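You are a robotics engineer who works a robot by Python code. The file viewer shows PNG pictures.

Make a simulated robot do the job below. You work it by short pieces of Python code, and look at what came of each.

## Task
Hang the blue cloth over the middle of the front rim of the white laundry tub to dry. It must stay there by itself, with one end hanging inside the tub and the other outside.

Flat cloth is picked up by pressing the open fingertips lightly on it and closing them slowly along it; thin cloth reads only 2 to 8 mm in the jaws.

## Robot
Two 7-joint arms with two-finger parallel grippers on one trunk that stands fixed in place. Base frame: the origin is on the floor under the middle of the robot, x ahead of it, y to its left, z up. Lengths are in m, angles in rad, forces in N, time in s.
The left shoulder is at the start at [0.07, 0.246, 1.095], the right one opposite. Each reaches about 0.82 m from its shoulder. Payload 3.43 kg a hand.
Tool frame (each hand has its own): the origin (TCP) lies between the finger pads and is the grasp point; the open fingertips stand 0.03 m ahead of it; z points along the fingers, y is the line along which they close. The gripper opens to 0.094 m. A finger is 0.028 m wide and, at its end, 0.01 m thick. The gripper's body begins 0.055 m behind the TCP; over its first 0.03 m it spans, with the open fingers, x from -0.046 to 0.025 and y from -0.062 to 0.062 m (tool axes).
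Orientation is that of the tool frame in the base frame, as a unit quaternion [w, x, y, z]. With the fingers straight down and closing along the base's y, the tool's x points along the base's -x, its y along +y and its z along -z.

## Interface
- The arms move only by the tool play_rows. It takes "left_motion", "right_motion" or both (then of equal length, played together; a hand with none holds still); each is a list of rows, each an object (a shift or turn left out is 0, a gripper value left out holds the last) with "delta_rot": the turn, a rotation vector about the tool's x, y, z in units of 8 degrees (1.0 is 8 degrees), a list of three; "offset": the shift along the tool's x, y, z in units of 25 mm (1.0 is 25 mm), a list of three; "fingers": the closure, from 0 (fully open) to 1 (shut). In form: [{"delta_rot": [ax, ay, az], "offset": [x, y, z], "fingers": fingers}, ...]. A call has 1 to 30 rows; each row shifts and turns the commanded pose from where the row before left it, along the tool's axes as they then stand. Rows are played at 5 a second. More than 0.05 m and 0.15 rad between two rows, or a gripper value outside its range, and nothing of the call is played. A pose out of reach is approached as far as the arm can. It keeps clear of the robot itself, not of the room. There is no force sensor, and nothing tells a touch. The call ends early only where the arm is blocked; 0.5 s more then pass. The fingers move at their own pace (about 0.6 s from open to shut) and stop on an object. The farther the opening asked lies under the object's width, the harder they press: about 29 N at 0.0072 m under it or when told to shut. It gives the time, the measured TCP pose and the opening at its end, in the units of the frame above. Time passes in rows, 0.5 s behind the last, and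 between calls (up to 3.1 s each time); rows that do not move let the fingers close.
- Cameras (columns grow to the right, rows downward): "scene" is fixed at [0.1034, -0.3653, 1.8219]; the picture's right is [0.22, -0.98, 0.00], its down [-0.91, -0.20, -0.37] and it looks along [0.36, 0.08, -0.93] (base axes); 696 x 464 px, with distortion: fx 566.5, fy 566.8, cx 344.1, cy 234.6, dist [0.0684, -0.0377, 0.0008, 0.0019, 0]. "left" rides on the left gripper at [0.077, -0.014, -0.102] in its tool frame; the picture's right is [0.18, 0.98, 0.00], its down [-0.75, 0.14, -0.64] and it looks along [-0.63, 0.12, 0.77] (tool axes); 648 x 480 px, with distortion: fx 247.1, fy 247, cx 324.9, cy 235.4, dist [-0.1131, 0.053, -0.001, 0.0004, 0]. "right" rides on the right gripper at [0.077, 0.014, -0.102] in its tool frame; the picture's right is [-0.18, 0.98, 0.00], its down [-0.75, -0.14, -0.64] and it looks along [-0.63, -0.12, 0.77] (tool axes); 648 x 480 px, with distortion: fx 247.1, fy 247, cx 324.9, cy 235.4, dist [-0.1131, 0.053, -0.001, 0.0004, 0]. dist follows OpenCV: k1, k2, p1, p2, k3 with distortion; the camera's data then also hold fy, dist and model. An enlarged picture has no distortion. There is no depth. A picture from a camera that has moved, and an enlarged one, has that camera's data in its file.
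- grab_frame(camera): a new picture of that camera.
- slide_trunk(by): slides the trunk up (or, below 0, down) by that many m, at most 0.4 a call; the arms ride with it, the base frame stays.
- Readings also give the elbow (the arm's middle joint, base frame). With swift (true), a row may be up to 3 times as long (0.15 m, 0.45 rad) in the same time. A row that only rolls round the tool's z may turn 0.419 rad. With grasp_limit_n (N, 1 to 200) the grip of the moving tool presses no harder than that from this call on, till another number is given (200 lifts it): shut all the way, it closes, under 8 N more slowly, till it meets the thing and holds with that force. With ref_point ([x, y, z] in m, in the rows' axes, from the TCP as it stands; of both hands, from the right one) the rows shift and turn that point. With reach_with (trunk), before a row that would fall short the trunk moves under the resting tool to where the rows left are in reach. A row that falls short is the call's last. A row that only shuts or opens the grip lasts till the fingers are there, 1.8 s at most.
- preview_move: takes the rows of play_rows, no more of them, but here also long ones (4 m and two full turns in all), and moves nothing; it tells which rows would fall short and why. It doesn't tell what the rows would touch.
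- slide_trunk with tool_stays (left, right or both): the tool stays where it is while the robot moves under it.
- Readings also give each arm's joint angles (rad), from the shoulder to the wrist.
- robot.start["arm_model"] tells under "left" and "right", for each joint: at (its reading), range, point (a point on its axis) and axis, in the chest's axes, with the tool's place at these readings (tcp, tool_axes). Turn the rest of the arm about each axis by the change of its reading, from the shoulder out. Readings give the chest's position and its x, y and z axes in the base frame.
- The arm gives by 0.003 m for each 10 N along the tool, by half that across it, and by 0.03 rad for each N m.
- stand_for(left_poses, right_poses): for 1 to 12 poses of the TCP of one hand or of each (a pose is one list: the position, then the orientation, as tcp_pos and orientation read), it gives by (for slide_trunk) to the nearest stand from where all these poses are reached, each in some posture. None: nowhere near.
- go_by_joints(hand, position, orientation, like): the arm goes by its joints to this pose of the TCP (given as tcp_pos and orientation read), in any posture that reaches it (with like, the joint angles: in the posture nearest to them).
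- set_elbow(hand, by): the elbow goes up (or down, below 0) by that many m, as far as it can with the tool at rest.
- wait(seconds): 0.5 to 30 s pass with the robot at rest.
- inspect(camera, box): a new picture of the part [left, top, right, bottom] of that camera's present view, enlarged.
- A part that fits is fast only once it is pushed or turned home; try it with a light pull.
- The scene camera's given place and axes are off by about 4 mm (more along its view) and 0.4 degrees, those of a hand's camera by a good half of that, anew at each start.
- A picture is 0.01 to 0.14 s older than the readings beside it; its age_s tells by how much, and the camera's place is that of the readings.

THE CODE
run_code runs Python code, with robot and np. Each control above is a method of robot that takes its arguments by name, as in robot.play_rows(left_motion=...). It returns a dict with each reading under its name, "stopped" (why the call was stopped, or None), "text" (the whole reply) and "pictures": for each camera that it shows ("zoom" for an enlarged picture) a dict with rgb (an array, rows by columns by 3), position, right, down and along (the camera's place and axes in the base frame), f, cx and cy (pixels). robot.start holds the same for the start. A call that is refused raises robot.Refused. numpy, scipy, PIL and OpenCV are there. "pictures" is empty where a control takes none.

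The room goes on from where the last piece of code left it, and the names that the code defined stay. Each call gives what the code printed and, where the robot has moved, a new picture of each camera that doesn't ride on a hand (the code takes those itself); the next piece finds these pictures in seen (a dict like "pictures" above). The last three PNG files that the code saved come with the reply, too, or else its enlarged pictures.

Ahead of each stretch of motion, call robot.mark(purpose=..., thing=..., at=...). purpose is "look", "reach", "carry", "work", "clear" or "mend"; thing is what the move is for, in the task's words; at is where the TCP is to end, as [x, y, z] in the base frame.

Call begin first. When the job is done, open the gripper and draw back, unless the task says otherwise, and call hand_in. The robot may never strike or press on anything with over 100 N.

Request:
begin()

```text
The code runs in /workdir/runs/start0.
t: 0.0
left_tcp_pos: [0.5616, -0.0117, 1.1439]
left_orientation: [0.0, -0.001, 1.0, 0.0]
left_grip_width: 0.0943
left_joint angles: [2.386, -0.244, 0.579, 0.733, 0.443, -2.021, 1.241]
left_elbow: [0.2766, 0.1602, 1.2821]
right_tcp_pos: [0.3632, -0.4883, 1.1177]
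right_orientation: [0.001, -0.001, 1.0, 0.0]
right_grip_width: 0.094
right_joint angles: [2.96, -0.082, -0.81, 1.801, 0.639, -1.52, -0.412]
right_elbow: [0.1444, -0.244, 1.3771]
trunk travel left (down, up): [-0.675, 0.165]
chest position: [0.0001, -0.0008, 1.0944]
chest axes: [[1.0, 0.0004, -0.0001], [-0.0004, 1.0, 0.0001], [0.0001, -0.0001, 1.0]]
at 0 s; pictures: scene
```

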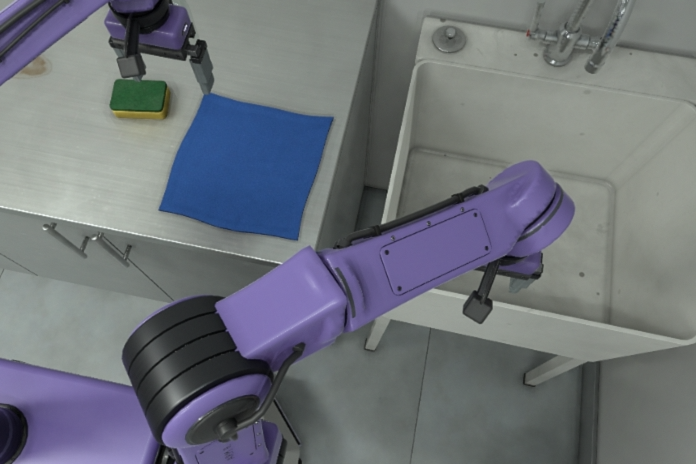

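```python
from PIL import Image
import json
print(robot.start.keys())
print(robot.start['text'] if 'text' in robot.start else '')
print(robot.start['arm_model'])
sc=robot.start['pictures']['scene']
print({k:v for k,v in sc.items() if k!='rgb'})
L=robot.grab_frame(camera='left'); R=robot.grab_frame(camera='right')
print(L['text'])
L0=L['pictures']['left']; R0=R['pictures']['right']
for p in (L0,R0): print({k:v for k,v in p.items() if k!='rgb'})
Image.fromarray(L0['rgb']).resize((1296,960),Image.LANCZOS).save('L0.png')
Image.fromarray(R0['rgb']).resize((1296,960),Image.LANCZOS).save('R0.png')
Image.fromarray(sc['rgb']).resize((1392,928),Image.LANCZOS).save('S0.png')
```

```text
dict_keys(['stopped', 'text', 't', 'left_tcp_pos', 'left_orientation', 'left_grip_width', 'left_joint angles', 'left_elbow', 'right_tcp_pos', 'right_orientation', 'right_grip_width', 'right_joint angles', 'right_elbow', 'trunk travel left (down, up)', 'chest position', 'chest axes', 'pictures', 'arm_model'])
t: 0.0
left_tcp_pos: [0.5616, -0.0117, 1.1439]
left_orientation: [0.0, -0.001, 1.0, 0.0]
left_grip_width: 0.0943
left_joint angles: [2.386, -0.244, 0.579, 0.733, 0.443, -2.021, 1.241]
left_elbow: [0.2766, 0.1602, 1.2821]
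right_tcp_pos: [0.3632, -0.4883, 1.1177]
right_orientation: [0.001, -0.001, 1.0, 0.0]
right_grip_width: 0.094
right_joint angles: [2.96, -0.082, -0.81, 1.801, 0.639, -1.52, -0.412]
right_elbow: [0.1444, -0.244, 1.3771]
trunk travel left (down, up): [-0.675, 0.165]
chest position: [0.0001, -0.0008, 1.0944]
chest axes: [[1.0, 0.0004, -0.0001], [-0.0004, 1.0, 0.0001], [0.0001, -0.0001, 1.0]]
{'left': {'at': [2.38656, -0.24452, 0.57875, 0.73304, 0.44331, -2.02161, 1.24023], 'range': [[-1.15192, 2.96706], [-0.40143, 2.56563], [-2.56563, 2.56563], [0.03491, 2.51327], [-2.86234, 2.86234], [-2.86234, 2.86234], [-3.00197, 3.00197]], 'point': [[0.0699, 0.1772, 0.0001], [0.0699, 0.2464, 0.0], [0.1276, 0.2254, 0.0614], [0.2777, 0.1606, 0.1848], [0.3695, 0.1103, 0.2218], [0.5609, -0.0114, 0.2393], [0.5609, -0.0114, 0.1843]], 'axis': [[0.0, -1.0, 0.0001], [-0.7284, 0.0001, 0.6852], [-0.6648, 0.242, -0.7067], [0.5373, 0.8122, -0.2274], [-0.8413, 0.535, -0.0769], [-0.8191, -0.2813, 0.4999], [-0.0003, 0.0002, 1.0]], 'slides': [False, False, False, False, False, False, False], 'tcp': [0.561, -0.0114, 0.0493], 'tool_axes': [[-1.0, -0.0005, -0.0003], [-0.0005, 1.0, -0.0002], [0.0003, -0.0002, -1.0]]}, 'right': {'at': [2.96008, -0.08133, -0.81071, 1.80031, 0.63931, -1.51983, -0.4112], 'range': [[-1.15192, 2.96706], [-0.40143, 2.56563], [-2.56563, 2.56563], [0.03491, 2.51327], [-2.86234, 2.86234], [-2.86234, 2.86234], [-3.00197, 3.00197]], 'point': [[0.0699, -0.1769, 0.0001], [0.0699, -0.2461, 0.0001], [0.0855, -0.239, 0.0853], [0.1423, -0.244, 0.282], [0.2195, -0.3238, 0.2791], [0.3627, -0.488, 0.2137], [0.3627, -0.488, 0.1587]], 'axis': [[0.0, -1.0, 0.0001], [0.9836, 0.0, -0.1804], [0.1798, 0.0814, 0.9803], [0.7028, 0.6867, -0.1859], [0.6294, -0.7219, -0.2876], [-0.3449, -0.7943, -0.5001],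 [0.0008, -0.0005, -1.0]], 'slides': [False, False, False, False, False, False, False], 'tcp': [0.3628, -0.4881, 0.0237], 'tool_axes': [[-1.0, -0.001, -0.0008], [-0.001, 1.0, -0.0005], [0.0008, -0.0005, -1.0]]}}
{'position': array([ 0.1034, -0.3653,  1.8219]), 'right': array([ 0.2165, -0.9763,  0.    ]), 'down': array([-0.9085, -0.2015, -0.366 ]), 'along': array([ 0.3573,  0.0792, -0.9306]), 'f': 566.5, 'cx': 344.1, 'cy': 234.6, 'fy': 566.8, 'dist': array([ 0.0684, -0.0377,  0.0008,  0.0019,  0.    ]), 'model': 'radial', 'age_s': 0.034}
taken
{'position': array([ 0.4849, -0.0258,  1.2452]), 'right': array([-0.1866,  0.9824,  0.0014]), 'down': array([0.7524, 0.142 , 0.6432]), 'along': array([ 0.6317,  0.121 , -0.7657]), 'f': 247.1, 'cx': 324.9, 'cy': 235.4, 'fy': 247.0, 'dist': array([-0.1131,  0.053 , -0.001 ,  0.0004,  0.    ]), 'model': 'radial', 'age_s': 0.042}
{'position': array([ 0.2868, -0.4728,  1.22  ]), 'right': array([ 1.838e-01,  9.830e-01, -5.000e-04]), 'down': array([ 0.7536, -0.1406,  0.6421]), 'along': array([ 0.6311, -0.1183, -0.7667]), 'f': 247.1, 'cx': 324.9, 'cy': 235.4, 'fy': 247.0, 'dist': array([-0.1131,  0.053 , -0.001 ,  0.0004,  0.    ]), 'model': 'radial', 'age_s': 0.024}
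at 0 s; pictures: L0.png, R0.png, S0.png
```

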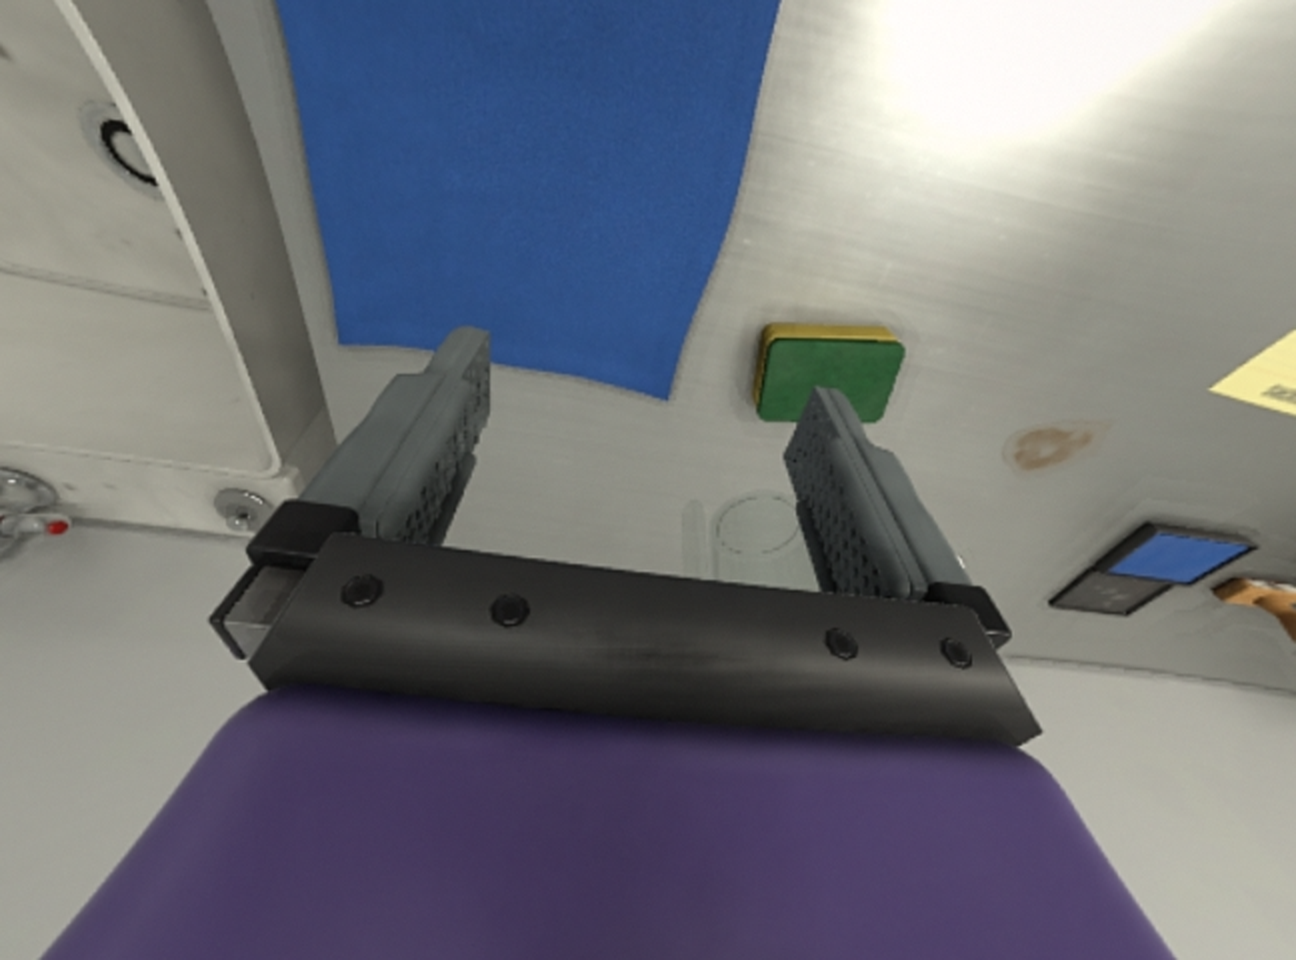

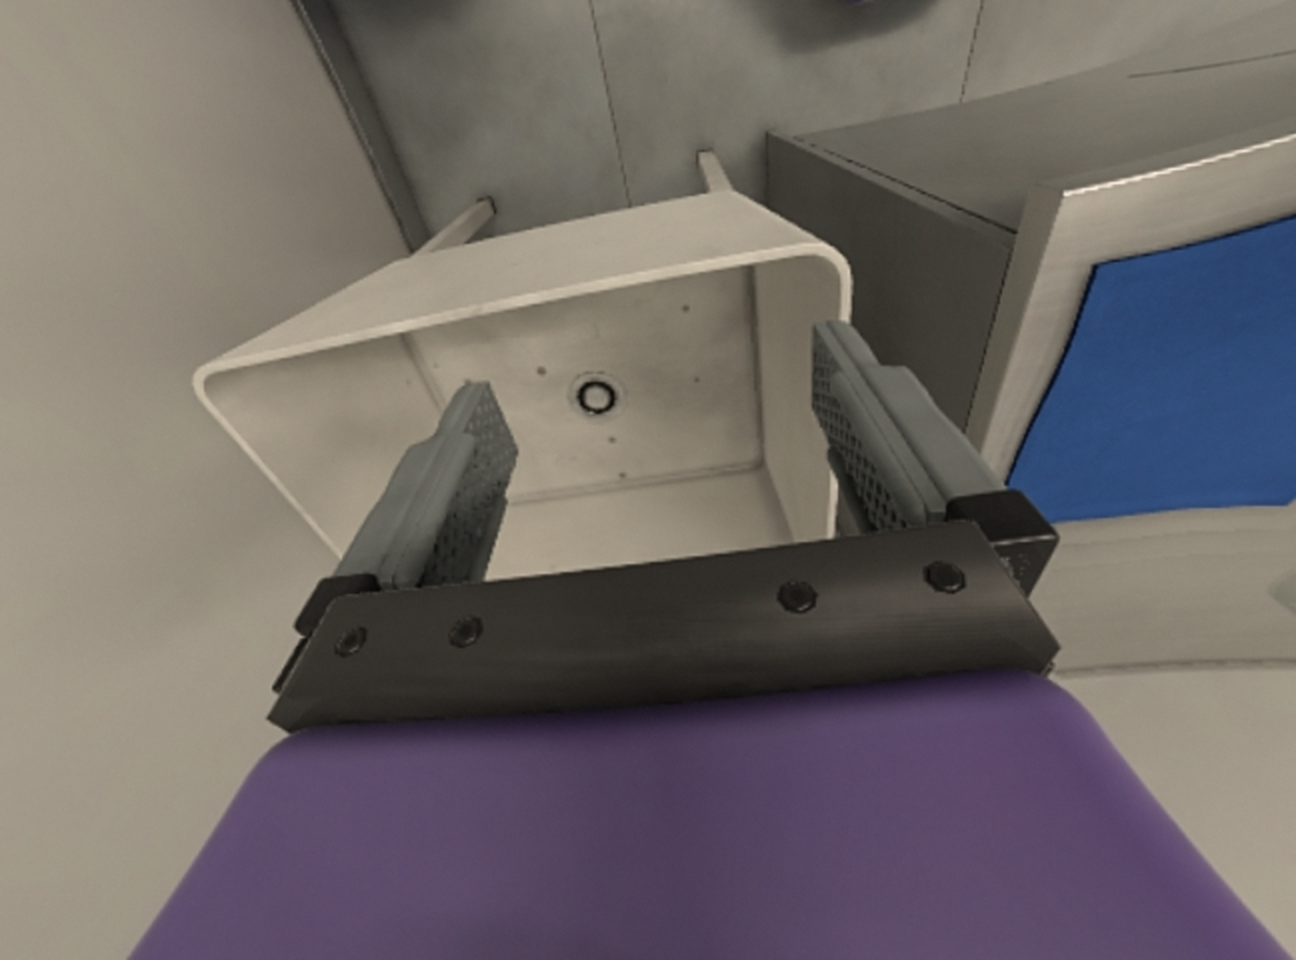

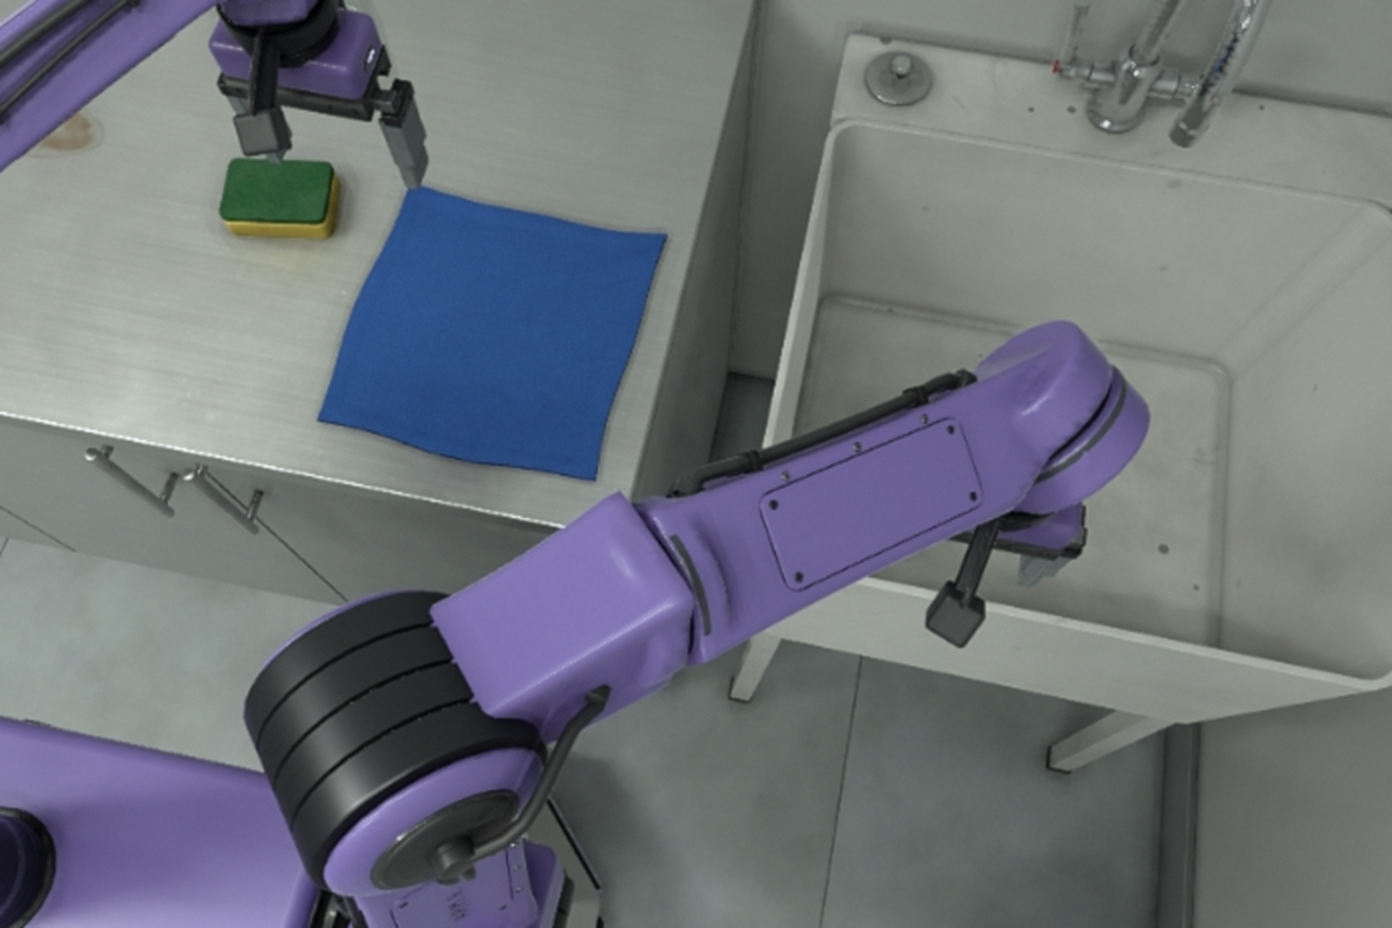

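```python
import cv2
from scipy.spatial.transform import Rotation as Rot
def KD(p):
    K=np.array([[p['f'],0,p['cx']],[0,p.get('fy',p['f']),p['cy']],[0,0,1.]]); D=np.array(p.get('dist',np.zeros(5)),float)
    return K,D
def ray(p,u,v):
    K,D=KD(p)
    x,y=cv2.undistortPointsIter(np.array([[[u,v]]],float),K,D,None,None,(cv2.TERM_CRITERIA_COUNT|cv2.TERM_CRITERIA_EPS,100,1e-10))[0,0]
    d=x*np.array(p['right'])+y*np.array(p['down'])+np.array(p['along'])
    return np.array(p['position']),d/np.linalg.norm(d)
def proj(p,X):
    K,D=KD(p); X=np.atleast_2d(X)-np.array(p['position'])
    C=np.stack([X@p['right'],X@p['down'],X@p['along']],1)
    return cv2.projectPoints(C,np.zeros(3),np.zeros(3),K,D)[0][:,0]
def onz(p,u,v,z):
    o,d=ray(p,u,v); return o+d*(z-o[2])/d[2]
def tri(*obs):
    A=np.zeros((3,3));b=np.zeros(3);rs=[]
    for p,u,v in obs:
        o,d=ray(p,u,v);M=np.eye(3)-np.outer(d,d);A+=M;b+=M@o;rs.append((o,d))
    X=np.linalg.solve(A,b)
    return X,[float(np.linalg.norm(np.cross(X-o,d))) for o,d in rs]
np.set_printoptions(precision=4,suppress=True)
def h(u,v): return (u+.5)/2-.5,(v+.5)/2-.5
print('far right',tri((sc,*h(666,235)),(L0,*h(339,344))))
print('far left',tri((sc,*h(413,185)),(L0,*h(668,400)),(R0,*h(1288,504))))
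print('near right',tri((sc,*h(596,479)),(R0,*h(1095,265))))
print('sponge',tri((sc,*h(220,219)),(L0,*h(903,343))))
print('tub plug',tri((sc,*h(902,66)),(L0,*h(241,518))))
print('tub corner back left',tri((sc,*h(835,124)),(L0,*h(277,472))))
print('leg',tri((sc,*h(740,700)),(R0,*h(705,152))))
print('leg',tri((sc,*h(1058,770)),(R0,*h(488,200))))
z1=robot.inspect(camera='scene',box=[140,70,360,260])['pictures']['zoom']
z2=robot.inspect(camera='scene',box=[400,230,696,400])['pictures']['zoom']
z3=robot.inspect(camera='right',box=[80,70,440,230])['pictures']['zoom']
for z in (z1,z2,z3): print({k:(v if k!='rgb' else v.shape) for k,v in z.items()})
```

```text
far right (array([ 0.672 , -0.2179,  0.9247]), [0.0011072008488858254, 0.0011072008488860483])
far left (array([0.6805, 0.0281, 0.9147]), [0.0030485901944483657, 0.0032053933894388795, 0.0007690136733671293])
near right (array([ 0.4276, -0.2113,  0.9087]), [0.0006266567452998814, 0.0006266567452999485])
sponge (array([0.6055, 0.1948, 0.9064]), [0.0026040014729800613, 0.002604001472980078])
tub plug (array([ 0.9401, -0.4029,  0.8829]), [0.0034554460690427273, 0.0034554460690426974])
tub corner back left (array([ 0.8668, -0.3478,  0.8726]), [0.0009349872812361864, 0.0009349872812360275])
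leg (array([ 0.4422, -0.377 , -0.0467]), [0.0022173293503441782, 0.002217329350344104])
leg (array([ 0.4315, -0.8638,  0.0388]), [0.0012685849758249182, 0.0012685849758247978])
{'position': array([ 0.1034, -0.3653,  1.8219]), 'right': array([ 0.2165, -0.9763,  0.    ]), 'down': array([-0.9085, -0.2015, -0.366 ]), 'along': array([ 0.3573,  0.0792, -0.9306]), 'f': 1377.6, 'cx': 575.1, 'cy': 398.0, 'age_s': 0.034, 'rgb': (460, 696, 3)}
{'position': array([ 0.1034, -0.3653,  1.8219]), 'right': array([ 0.2165, -0.9763,  0.    ]), 'down': array([-0.9085, -0.2015, -0.366 ]), 'along': array([ 0.3573,  0.0792, -0.9306]), 'f': 1366.9, 'cx': -133.7, 'cy': 37.4, 'age_s': 0.034, 'rgb': (460, 696, 3)}
{'position': array([ 0.2868, -0.4728,  1.22  ]), 'right': array([ 0.1838,  0.983 , -0.0005]), 'down': array([ 0.7536, -0.1406,  0.6421]), 'along': array([ 0.6311, -0.1183, -0.7667]), 'f': 418.7, 'cx': 442.2, 'cy': 392.9, 'age_s': 0.024, 'rgb': (481, 648, 3)}
at 0 s; pictures: 004_zoom.png, 005_zoom.png, 006_zoom.png
```

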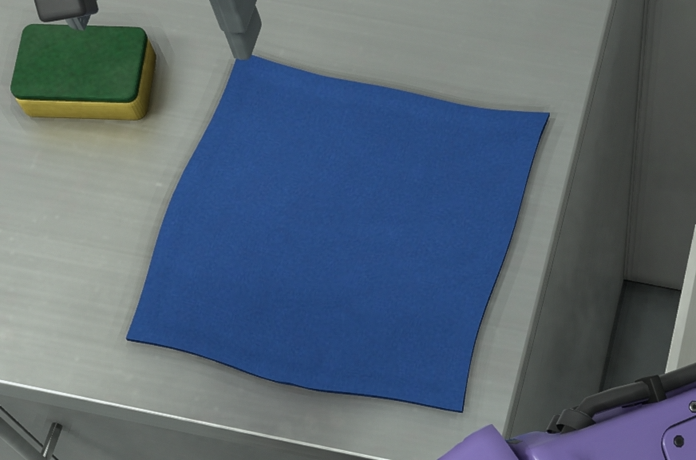

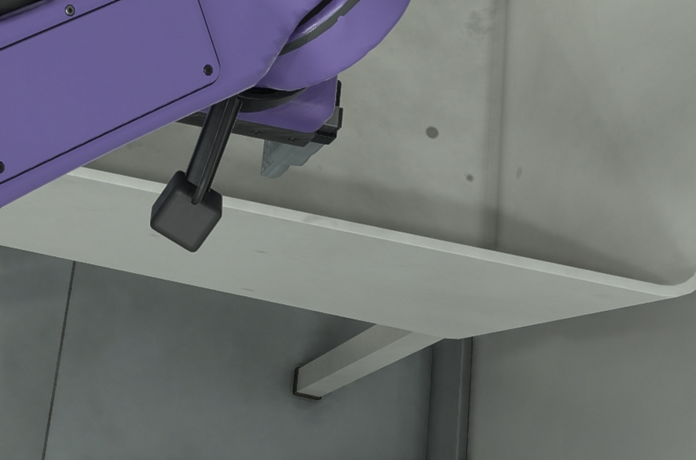

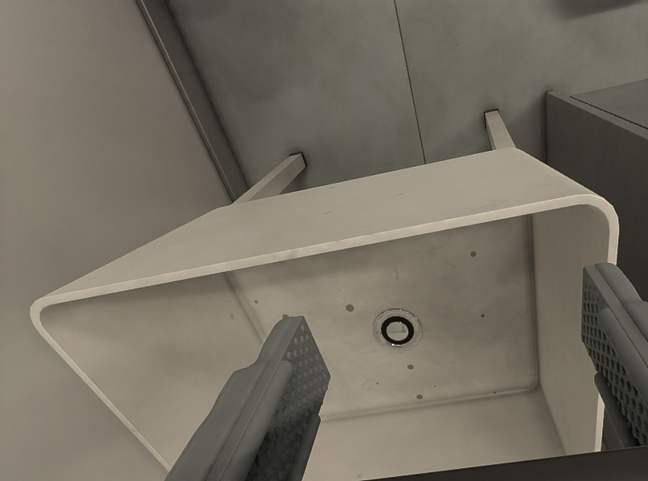

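```python
for z in (0.85,0.86,0.87,0.88,0.90):
    print(z)
    print(' scene rim',[onz(z2,u,v,z) for u,v in [(80,172),(300,216),(500,255),(675,291)]])
    print(' right rim',[onz(z3,u,v,z) for u,v in [(50,299),(200,271),(310,249),(450,223),(575,200)]])
    print(' right sides',[onz(z3,u,v,z) for u,v in [(35,315),(90,390),(160,473),(613,230),(611,255),(598,440)]])
    print(' scene left side',[onz(sc,*h(u,v),z) for u,v in [(828,145),(800,275),(768,435)]])
    print(' left cam left side',[onz(L0,*h(u,v),z) for u,v in [(70,5),(165,190),(240,365),(272,450)]])
for z in (0.905,0.91,0.915):
    print(z,[onz(z1,u,v,z) for u,v in [(127,340),(463,411),(549,113),(240,53)]])
print(onz(sc,*h(0,413),0.91),onz(sc,*h(560,526),0.91),onz(sc,*h(636,490),0.91),onz(sc,*h(755,5),0.91))
print('dirt mark',tri((z2,312,219),(z3,322,247)))
```

```text
0.85
 scene rim [array([ 0.4067, -0.4591,  0.85  ]), array([ 0.4086, -0.6205,  0.85  ]), array([ 0.4111, -0.7638,  0.85  ]), array([ 0.4118, -0.8868,  0.85  ])]
 right rim [array([ 0.4047, -0.8824,  0.85  ]), array([ 0.4053, -0.7235,  0.85  ]), array([ 0.4045, -0.6154,  0.85  ]), array([ 0.4052, -0.4883,  0.85  ]), array([ 0.4059, -0.3829,  0.85  ])]
 right sides [array([ 0.4172, -0.9107,  0.85  ]), array([ 0.513 , -0.9261,  0.85  ]), array([ 0.6613, -0.9372,  0.85  ]), array([ 0.4371, -0.35  ,  0.85  ]), array([ 0.4596, -0.3502,  0.85  ]), array([ 0.7045, -0.3494,  0.85  ])]
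 scene left side [array([ 0.8589, -0.3448,  0.85  ]), array([ 0.7015, -0.345 ,  0.85  ]), array([ 0.5265, -0.3472,  0.85  ])]
 left cam left side [array([ 0.5276, -0.3593,  0.85  ]), array([ 0.6131, -0.3628,  0.85  ]), array([ 0.7554, -0.3621,  0.85  ]), array([ 0.8568, -0.363 ,  0.85  ])]
0.86
 scene rim [array([ 0.4036, -0.4581,  0.86  ]), array([ 0.4055, -0.6179,  0.86  ]), array([ 0.4079, -0.7597,  0.86  ]), array([ 0.4086, -0.8815,  0.86  ])]
 right rim [array([ 0.4015, -0.8713,  0.86  ]), array([ 0.4021, -0.7167,  0.86  ]), array([ 0.4013, -0.6115,  0.86  ]), array([ 0.402 , -0.4878,  0.86  ]), array([ 0.4027, -0.3853,  0.86  ])]
 right sides [array([ 0.4137, -0.8988,  0.86  ]), array([ 0.5069, -0.9138,  0.86  ]), array([ 0.6512, -0.9247,  0.86  ]), array([ 0.433 , -0.3533,  0.86  ]), array([ 0.455 , -0.3535,  0.86  ]), array([ 0.6932, -0.3527,  0.86  ])]
 scene left side [array([ 0.8511, -0.345 ,  0.86  ]), array([ 0.6954, -0.3452,  0.86  ]), array([ 0.5221, -0.3474,  0.86  ])]
 left cam left side [array([ 0.5265, -0.3509,  0.86  ]), array([ 0.6099, -0.3543,  0.86  ]), array([ 0.7485, -0.3536,  0.86  ]), array([ 0.8474, -0.3544,  0.86  ])]
0.87
 scene rim [array([ 0.4005, -0.4572,  0.87  ]), array([ 0.4024, -0.6152,  0.87  ]), array([ 0.4047, -0.7556,  0.87  ]), array([ 0.4054, -0.8761,  0.87  ])]
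 right rim [array([ 0.3983, -0.8602,  0.87  ]), array([ 0.3989, -0.71  ,  0.87  ]), array([ 0.3981, -0.6076,  0.87  ]), array([ 0.3988, -0.4874,  0.87  ]), array([ 0.3995, -0.3877,  0.87  ])]
 right sides [array([ 0.4102, -0.887 ,  0.87  ]), array([ 0.5008, -0.9016,  0.87  ]), array([ 0.6411, -0.9121,  0.87  ]), array([ 0.4289, -0.3567,  0.87  ]), array([ 0.4503, -0.3568,  0.87  ]), array([ 0.6819, -0.3561,  0.87  ])]
 scene left side [array([ 0.8434, -0.3452,  0.87  ]), array([ 0.6892, -0.3454,  0.87  ]), array([ 0.5178, -0.3476,  0.87  ])]
 left cam left side [array([ 0.5255, -0.3424,  0.87  ]), array([ 0.6067, -0.3458,  0.87  ]), array([ 0.7417, -0.3451,  0.87  ]), array([ 0.838 , -0.3459,  0.87  ])]
0.88
 scene rim [array([ 0.3974, -0.4562,  0.88  ]), array([ 0.3992, -0.6126,  0.88  ]), array([ 0.4016, -0.7515,  0.88  ]), array([ 0.4023, -0.8707,  0.88  ])]
 right rim [array([ 0.3951, -0.8492,  0.88  ]), array([ 0.3957, -0.7032,  0.88  ]), array([ 0.395 , -0.6038,  0.88  ]), array([ 0.3956, -0.487 ,  0.88  ]), array([ 0.3963, -0.3902,  0.88  ])]
 right sides [array([ 0.4066, -0.8752,  0.88  ]), array([ 0.4947, -0.8893,  0.88  ]), array([ 0.631 , -0.8996,  0.88  ]), array([ 0.4249, -0.36  ,  0.88  ]), array([ 0.4456, -0.3601,  0.88  ]), array([ 0.6707, -0.3594,  0.88  ])]
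 scene left side [array([ 0.8356, -0.3454,  0.88  ]), array([ 0.6831, -0.3456,  0.88  ]), array([ 0.5134, -0.3478,  0.88  ])]
 left cam left side [array([ 0.5244, -0.334 ,  0.88  ]), array([ 0.6034, -0.3373,  0.88  ]), array([ 0.7348, -0.3366,  0.88  ]), array([ 0.8286, -0.3374,  0.88  ])]
0.9
 scene rim [array([ 0.3911, -0.4543,  0.9   ]), array([ 0.3929, -0.6074,  0.9   ]), array([ 0.3952, -0.7433,  0.9   ]), array([ 0.3959, -0.86  ,  0.9   ])]
 right rim [array([ 0.3887, -0.827 ,  0.9   ]), array([ 0.3893, -0.6896,  0.9   ]), array([ 0.3886, -0.5961,  0.9   ]), array([ 0.3892, -0.4862,  0.9   ]), array([ 0.3898, -0.395 ,  0.9   ])]
 right sides [array([ 0.3996, -0.8515,  0.9   ]), array([ 0.4825, -0.8648,  0.9   ]), array([ 0.6107, -0.8745,  0.9   ]), array([ 0.4167, -0.3666,  0.9   ]), array([ 0.4363, -0.3667,  0.9   ]), array([ 0.6481, -0.3661,  0.9   ])]
 scene left side [array([ 0.82  , -0.3458,  0.9   ]), array([ 0.6708, -0.346 ,  0.9   ]), array([ 0.5047, -0.3482,  0.9   ])]
 left cam left side [array([ 0.5222, -0.3171,  0.9   ]), array([ 0.5969, -0.3202,  0.9   ]), array([ 0.7212, -0.3195,  0.9   ]), array([ 0.8097, -0.3203,  0.9   ])]
0.905 [array([0.4291, 0.0407, 0.905 ]), array([ 0.4284, -0.2114,  0.905 ]), array([ 0.6838, -0.2158,  0.905 ]), array([0.685, 0.036, 0.905])]
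0.91 [array([0.4274, 0.0385, 0.91  ]), array([ 0.4267, -0.2123,  0.91  ]), array([ 0.6806, -0.2166,  0.91  ]), array([0.6818, 0.0338, 0.91  ])]
0.915 [array([0.4256, 0.0363, 0.915 ]), array([ 0.4249, -0.2131,  0.915 ]), array([ 0.6775, -0.2174,  0.915 ]), array([0.6787, 0.0316, 0.915 ])]
[0.3759 0.3074 0.91  ] [ 0.3799 -0.1922  0.91  ] [ 0.4254 -0.2476  0.91  ] [ 0.9647 -0.2431  0.91  ]
dirt mark (array([ 0.5015, -0.7107,  0.5499]), [0.0009526099883276771, 0.0009526099883275366])
at 0 s; pictures: none, as the robot has not moved
```

```python
zl=robot.inspect(camera='left',box=[120,0,400,220])['pictures']['zoom']
zr=robot.inspect(camera='right',box=[490,80,648,280])['pictures']['zoom']
def bluemask(p):
    im=p['rgb'].astype(int)
    return ((im[...,2]-im[...,0]>35)&(im[...,1]-im[...,0]>12)).astype(np.uint8)
def outline(p,z):
    m=bluemask(p); cs,_=cv2.findContours(m,cv2.RETR_EXTERNAL,cv2.CHAIN_APPROX_NONE)
    c=max(cs,key=cv2.contourArea)[:,0]
    H,W=m.shape
    c=c[(c[:,0]>1)&(c[:,0]<W-2)&(c[:,1]>1)&(c[:,1]<H-2)]
    return np.array([onz(p,u,v,z) for u,v in c[::2]])
canv=np.full((700,2100,3),255,np.uint8)
for i,z in enumerate((0.905,0.912,0.92)):
    for p,col in ((z1,(0,0,0)),(zl,(255,0,0)),(zr,(0,160,0))):
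        o=outline(p,z)
        for X in o: cv2.circle(canv,(int(i*700+(0.08-X[1])*2000),int((0.72-X[0])*2000)),1,col,-1)
        s=o[(abs(o[:,0]-0.553)<0.01)&(o[:,1]<-0.15)]
        print(z,col,s.mean(0) if len(s) else None)
Image.fromarray(canv).save('outl.png')
Image.fromarray(zl['rgb']).save('zl.png');Image.fromarray(zr['rgb']).save('zr.png')
```

```text
0.905 (0, 0, 0) [ 0.5533 -0.2108  0.905 ]
0.905 (255, 0, 0) [ 0.5527 -0.2236  0.905 ]
0.905 (0, 160, 0) [ 0.5527 -0.2075  0.905 ]
0.912 (0, 0, 0) [ 0.5533 -0.2122  0.912 ]
0.912 (255, 0, 0) [ 0.5532 -0.2197  0.912 ]
0.912 (0, 160, 0) [ 0.5524 -0.2138  0.912 ]
0.92 (0, 0, 0) [ 0.5528 -0.2138  0.92  ]
0.92 (255, 0, 0) [ 0.5524 -0.2151  0.92  ]
0.92 (0, 160, 0) [ 0.5527 -0.221   0.92  ]
at 0 s; pictures: zl.png, zr.png
```

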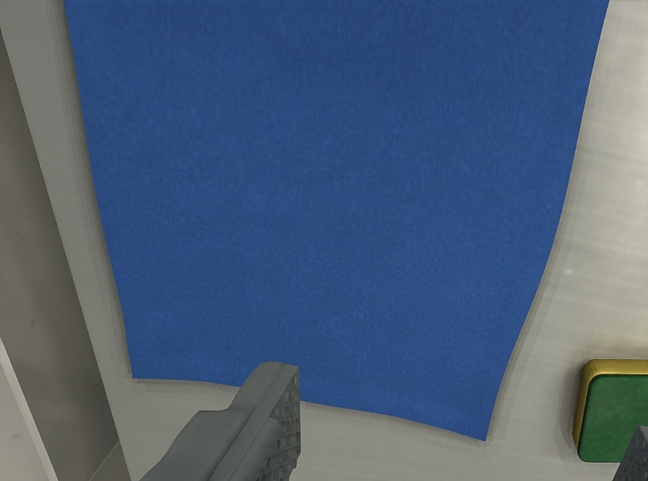

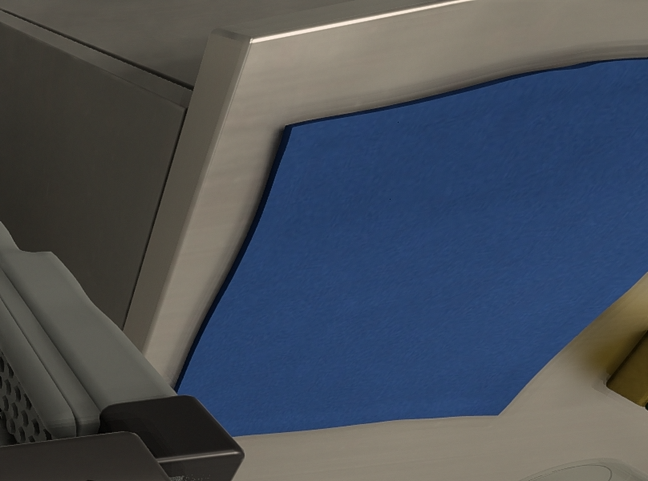

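```python
from scipy.spatial.transform import Slerp
from scipy.interpolate import CubicSpline, PchipInterpolator
def q2R(q): return Rot.from_quat([q[1],q[2],q[3],q[0]])
def R2q(R): x,y,z,w=R.as_quat(); return [w,x,y,z]
DOWN=Rot.from_matrix(np.diag([-1.,1,-1]))
def rows_from(p0,R0_,poses,fing=None):
    rows=[];p=np.array(p0,float);R=R0_
    for i,(p1,R1) in enumerate(poses):
        r={'offset':(R.inv().apply(np.array(p1)-p)/0.025).tolist(),'delta_rot':((R.inv()*R1).as_rotvec()/np.radians(8)).tolist()}
        if fing is not None and fing[i] is not None: r['fingers']=float(fing[i])
        rows.append(r);p=np.array(p1,float);R=R1
    return rows
def ease(n):
    t=np.arange(1,n+1)/n; return t*t*(3-2*t)
def bez(P,s):
    P=[np.array(p,float) for p in P]
    while len(P)>1: P=[a*(1-s)+b*s for a,b in zip(P[:-1],P[1:])]
    return P[0]
def show(r):
    print(r['stopped']); print({k:r[k] for k in r if k.startswith('right') or k in('t','chest position')})
cp=np.array(robot.start['right_tcp_pos']); cR=q2R(robot.start['right_orientation'])
G=np.array([0.553,-0.176,0.99])
ss=ease(14)
poses1=[(bez([cp,[0.47,-0.32,1.11],[0.553,-0.19,1.06],G],s),Slerp([0,1],Rot.concatenate([cR,DOWN]))(s)) for s in ss]
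rows1=rows_from(cp,cR,poses1,[0.34*s for s in ss])
print(max(np.linalg.norm(r['offset']) for r in rows1)*0.025)
def yaw(a): return Rot.from_euler('z',a,degrees=True)*DOWN
rest=[([0.553,-0.176,0.94],DOWN),([0.553,-0.19,1.05],DOWN),([0.54,-0.26,1.16],yaw(-15)),([0.50,-0.42,1.17],yaw(-55)),([0.47,-0.63,1.12],yaw(-90)),([0.45,-0.63,1.02],yaw(-90)),([0.35,-0.63,0.95],yaw(-90)),([0.34,-0.63,0.87],yaw(-90))]
print(robot.preview_move(right_motion=rows_from(cp,cR,poses1+rest))['text'])
```

```text
0.049157183917216137
every row is in reach
at 0 s; pictures: scene
```

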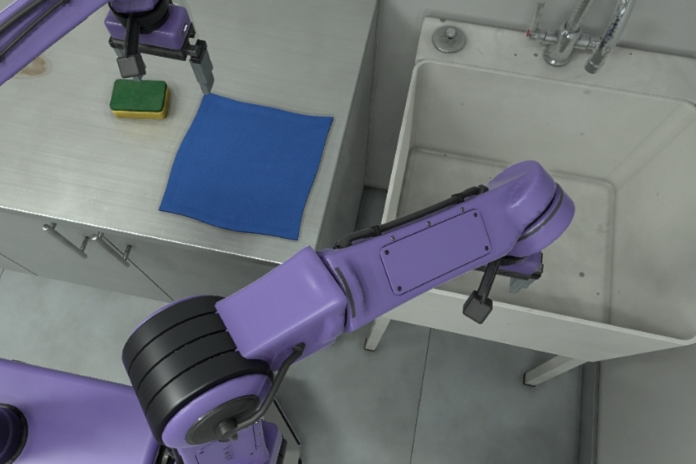

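```python
robot.mark(purpose='reach',thing='blue cloth',at=[0.553,-0.176,0.94])
ss=ease(16)
poses1=[(bez([cp,[0.47,-0.32,1.11],[0.553,-0.19,1.06],G],s),Slerp([0,1],Rot.concatenate([cR,DOWN]))(s)) for s in ss]
rows1=rows_from(cp,cR,poses1,[0.34*s for s in ss])
r=robot.play_rows(right_motion=rows1); show(r)
cp,cR=poses1[-1]
R1=robot.grab_frame(camera='right')['pictures']['right']; L1=robot.grab_frame(camera='left')['pictures']['left']
def big(p,n): Image.fromarray(p['rgb']).resize((p['rgb'].shape[1]*2,p['rgb'].shape[0]*2),Image.LANCZOS).save(n)
big(R1,'R1.png');big(L1,'L1.png')
```

```text
None
{'t': 3.6, 'right_tcp_pos': [0.5524, -0.1763, 0.9891], 'right_orientation': [-0.001, 0.001, 1.0, 0.0], 'right_grip_width': 0.0629, 'right_joint angles': [2.574, -0.213, -0.003, 1.515, 0.553, -1.248, 0.358], 'right_elbow': [0.2474, -0.1861, 1.3195], "right joints allow a turn about the tool's z of": [0.524, -5.061], 'chest position': [0.0001, -0.0007, 1.0944]}
at 4 s; pictures: scene, R1.png, L1.png
```

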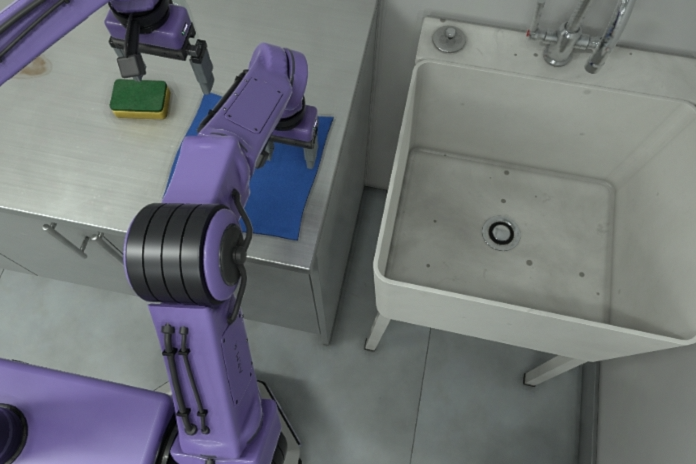

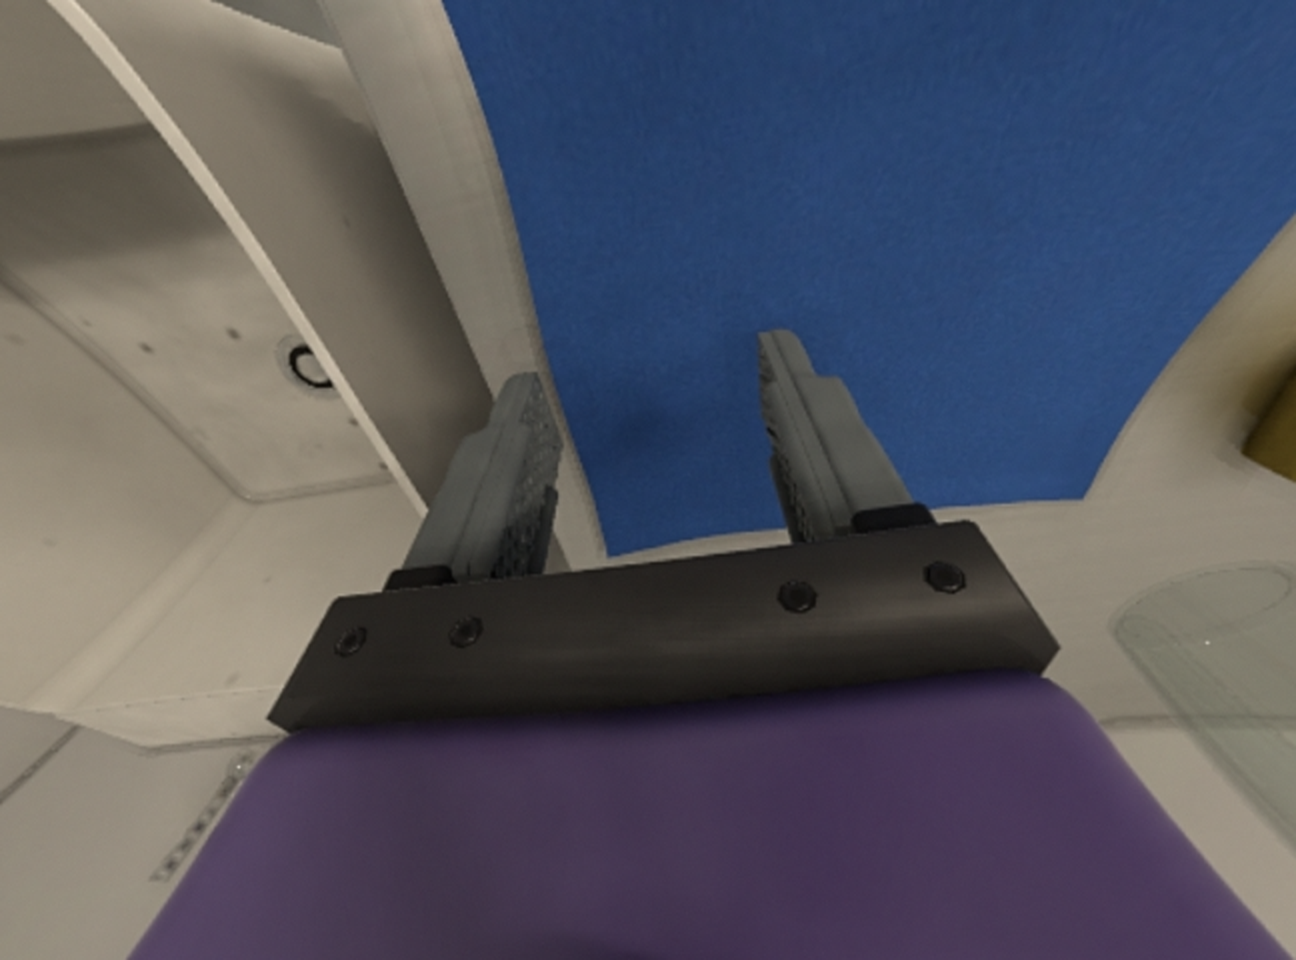

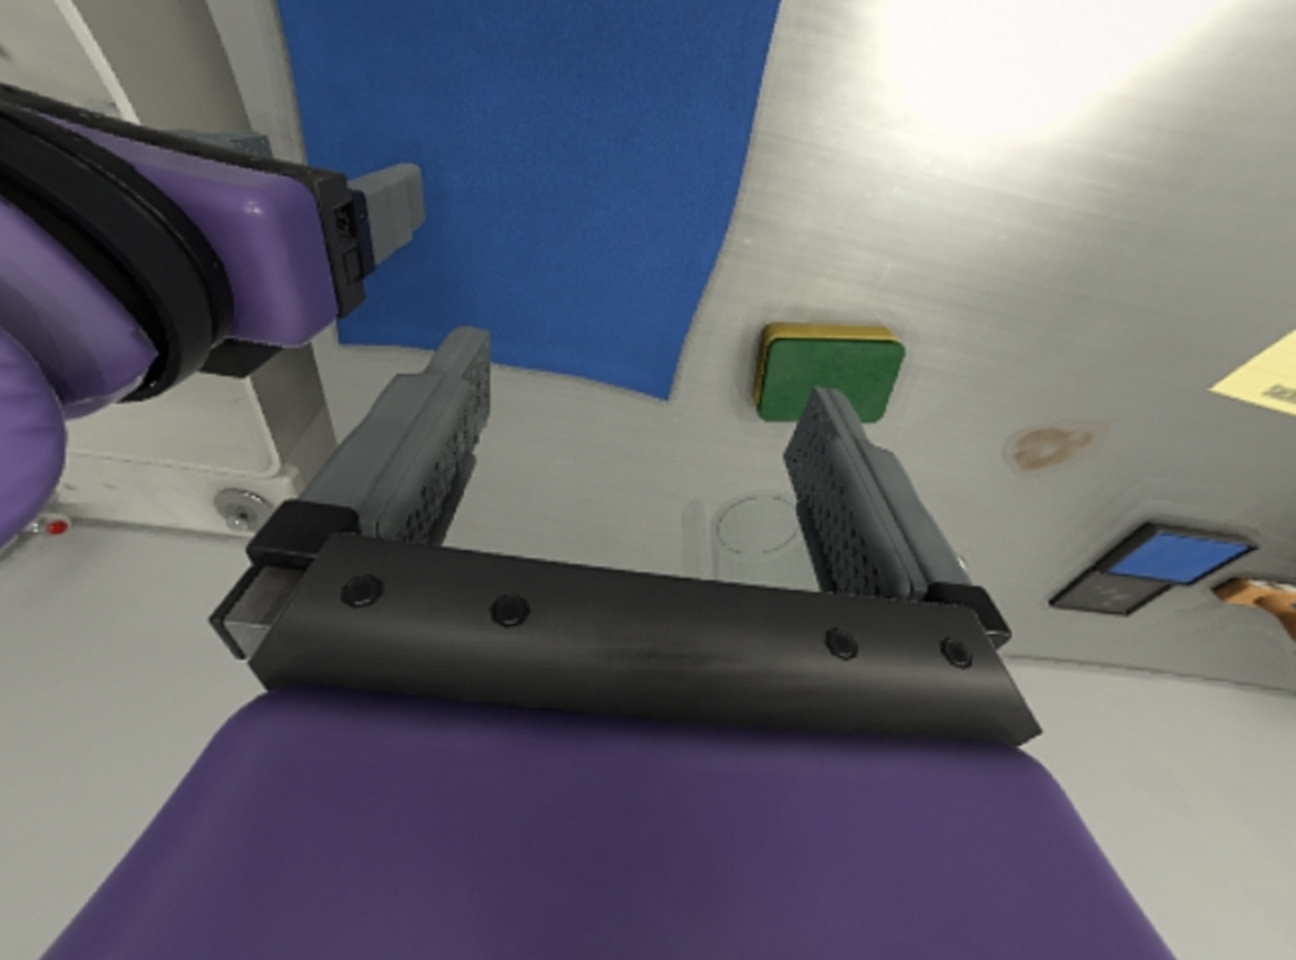

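```python
S1=seen['scene']
print('far right',tri((R1,*h(608,557)),(L0,*h(339,344))), tri((R1,*h(608,557)),(z1,549,113)))
print('far left',tri((R1,*h(1084,499)),(L0,*h(668,400))),tri((R1,*h(1084,499)),(R0,*h(1288,504))),tri((zl,486,441),(zr,499,415),(R1,*h(1084,499))))
for z in (0.908,0.912,0.916,0.92):
    out=[]
    for p in (z1,zl,zr,R1):
        o=outline(p,z)
        s=o[(abs(o[:,0]-0.553)<0.01)&(o[:,1]<-0.19)]
        s2=o[(abs(o[:,0]-0.62)<0.01)&(o[:,1]>0.0)]
        out.append((round(s[:,1].mean(),4) if len(s) else None, round(s2[:,1].mean(),4) if len(s2) else None))
    print(z,out)
zt=robot.inspect(camera='scene',box=[360,180,696,400])['pictures']['zoom']
print('drain',tri((S1,501,233),(R0,*h(596,397))))
for z in (0.86,0.865,0.87):
    print(z,[onz(R1,*h(u,v),z) for u,v in [(65,3),(215,195),(330,365),(415,505)]])
```

```text
far right (array([ 0.6791, -0.224 ,  0.9137]), [0.0008971554667225163, 0.0008971554667224976]) (array([ 0.6718, -0.2197,  0.9212]), [0.0018202402961051858, 0.0018202402961052932])
far left (array([0.68  , 0.0266, 0.918 ]), [0.0016029419533712954, 0.0016029419533712082]) (array([0.6862, 0.0348, 0.9102]), [0.000555594819108944, 0.0005555948191087961]) (array([0.6823, 0.0286, 0.9156]), [0.0017882758037649446, 0.0004261968574239647, 0.0015451940521857854])
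0.908 [(np.float64(-0.2114), np.float64(0.0381)), (np.float64(-0.2219), np.float64(0.0305)), (np.float64(-0.2102), np.float64(0.0409)), (np.float64(-0.2188), np.float64(0.038))]
0.912 [(np.float64(-0.2122), np.float64(0.0361)), (np.float64(-0.2197), np.float64(0.0297)), (np.float64(-0.2138), np.float64(0.0338)), (np.float64(-0.2176), np.float64(0.0333))]
0.916 [(np.float64(-0.213), np.float64(0.0341)), (np.float64(-0.2174), np.float64(0.0288)), (np.float64(-0.2174), np.float64(0.0268)), (np.float64(-0.2165), np.float64(0.0288))]
0.92 [(np.float64(-0.2138), np.float64(0.0321)), (np.float64(-0.2151), np.float64(0.028)), (np.float64(-0.221), np.float64(0.0198)), (np.float64(-0.2153), np.float64(0.0241))]
drain (array([ 0.6861, -0.6328,  0.5282]), [0.004744349078242634, 0.004744349078242666])
0.86 [array([ 0.4257, -0.3542,  0.86  ]), array([ 0.4771, -0.3543,  0.86  ]), array([ 0.5606, -0.3531,  0.86  ]), array([ 0.6656, -0.3568,  0.86  ])]
0.865 [array([ 0.4268, -0.35  ,  0.865 ]), array([ 0.4771, -0.3501,  0.865 ]), array([ 0.5588, -0.3489,  0.865 ]), array([ 0.6615, -0.3526,  0.865 ])]
0.87 [array([ 0.4279, -0.3459,  0.87  ]), array([ 0.4771, -0.346 ,  0.87  ]), array([ 0.557 , -0.3448,  0.87  ]), array([ 0.6575, -0.3484,  0.87  ])]
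at 4 s; pictures: 015_zoom.png
```

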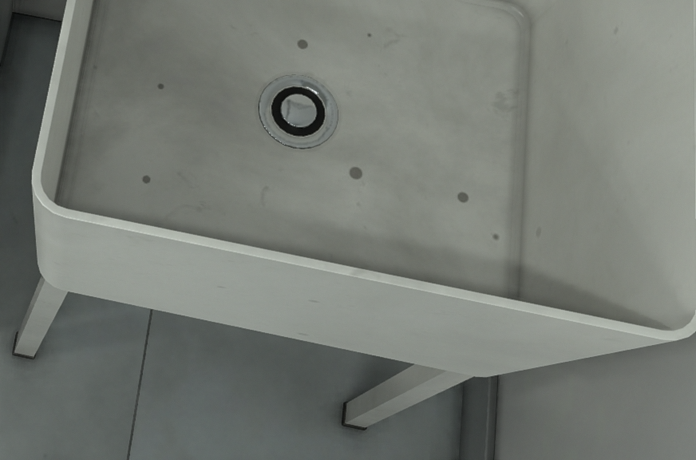

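```python
def go(poses,fing=None,**kw):
    global cp,cR
    rows=rows_from(cp,cR,poses,fing)
    r=robot.play_rows(right_motion=rows,**kw); show(r)
    cp,cR=np.array(poses[-1][0],float),poses[-1][1]
    print('cmd',cp,'err',np.array(r['right_tcp_pos'])-cp)
    return r
def line(p1,n,R1=None,e=True):
    ss=ease(n) if e else np.arange(1,n+1)/n
    sl=Slerp([0,1],Rot.concatenate([cR,R1 if R1 is not None else cR]))
    return [(cp*(1-s)+np.array(p1)*s,sl(s)) for s in ss]
def cam(n): return robot.grab_frame(camera=n)['pictures'][n]
robot.mark(purpose='reach',thing='blue cloth',at=[0.553,-0.174,0.943])
poses=[([0.553,-0.175,z],DOWN) for z in (0.982,0.969)]+[([0.553,-0.174,z],DOWN) for z in (0.958,0.951,0.946,0.943)]
r=go(poses)
R2=cam('right');L2=cam('left');big(R2,'R2.png');big(L2,'L2.png')
```

```text
None
{'t': 5.7, 'right_tcp_pos': [0.5523, -0.1747, 0.9437], 'right_orientation': [0.0, 0.001, 1.0, 0.0], 'right_grip_width': 0.062, 'right_joint angles': [2.499, -0.183, 0.033, 1.541, 0.456, -1.114, 0.353], 'right_elbow': [0.2628, -0.1905, 1.3057], "right joints allow a turn about the tool's z of": [0.524, -4.363], 'chest position': [-0.0003, -0.0006, 1.094]}
cmd [ 0.553 -0.174  0.943] err [-0.0007 -0.0007  0.0007]
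at 6 s; pictures: scene, R2.png, L2.png
```

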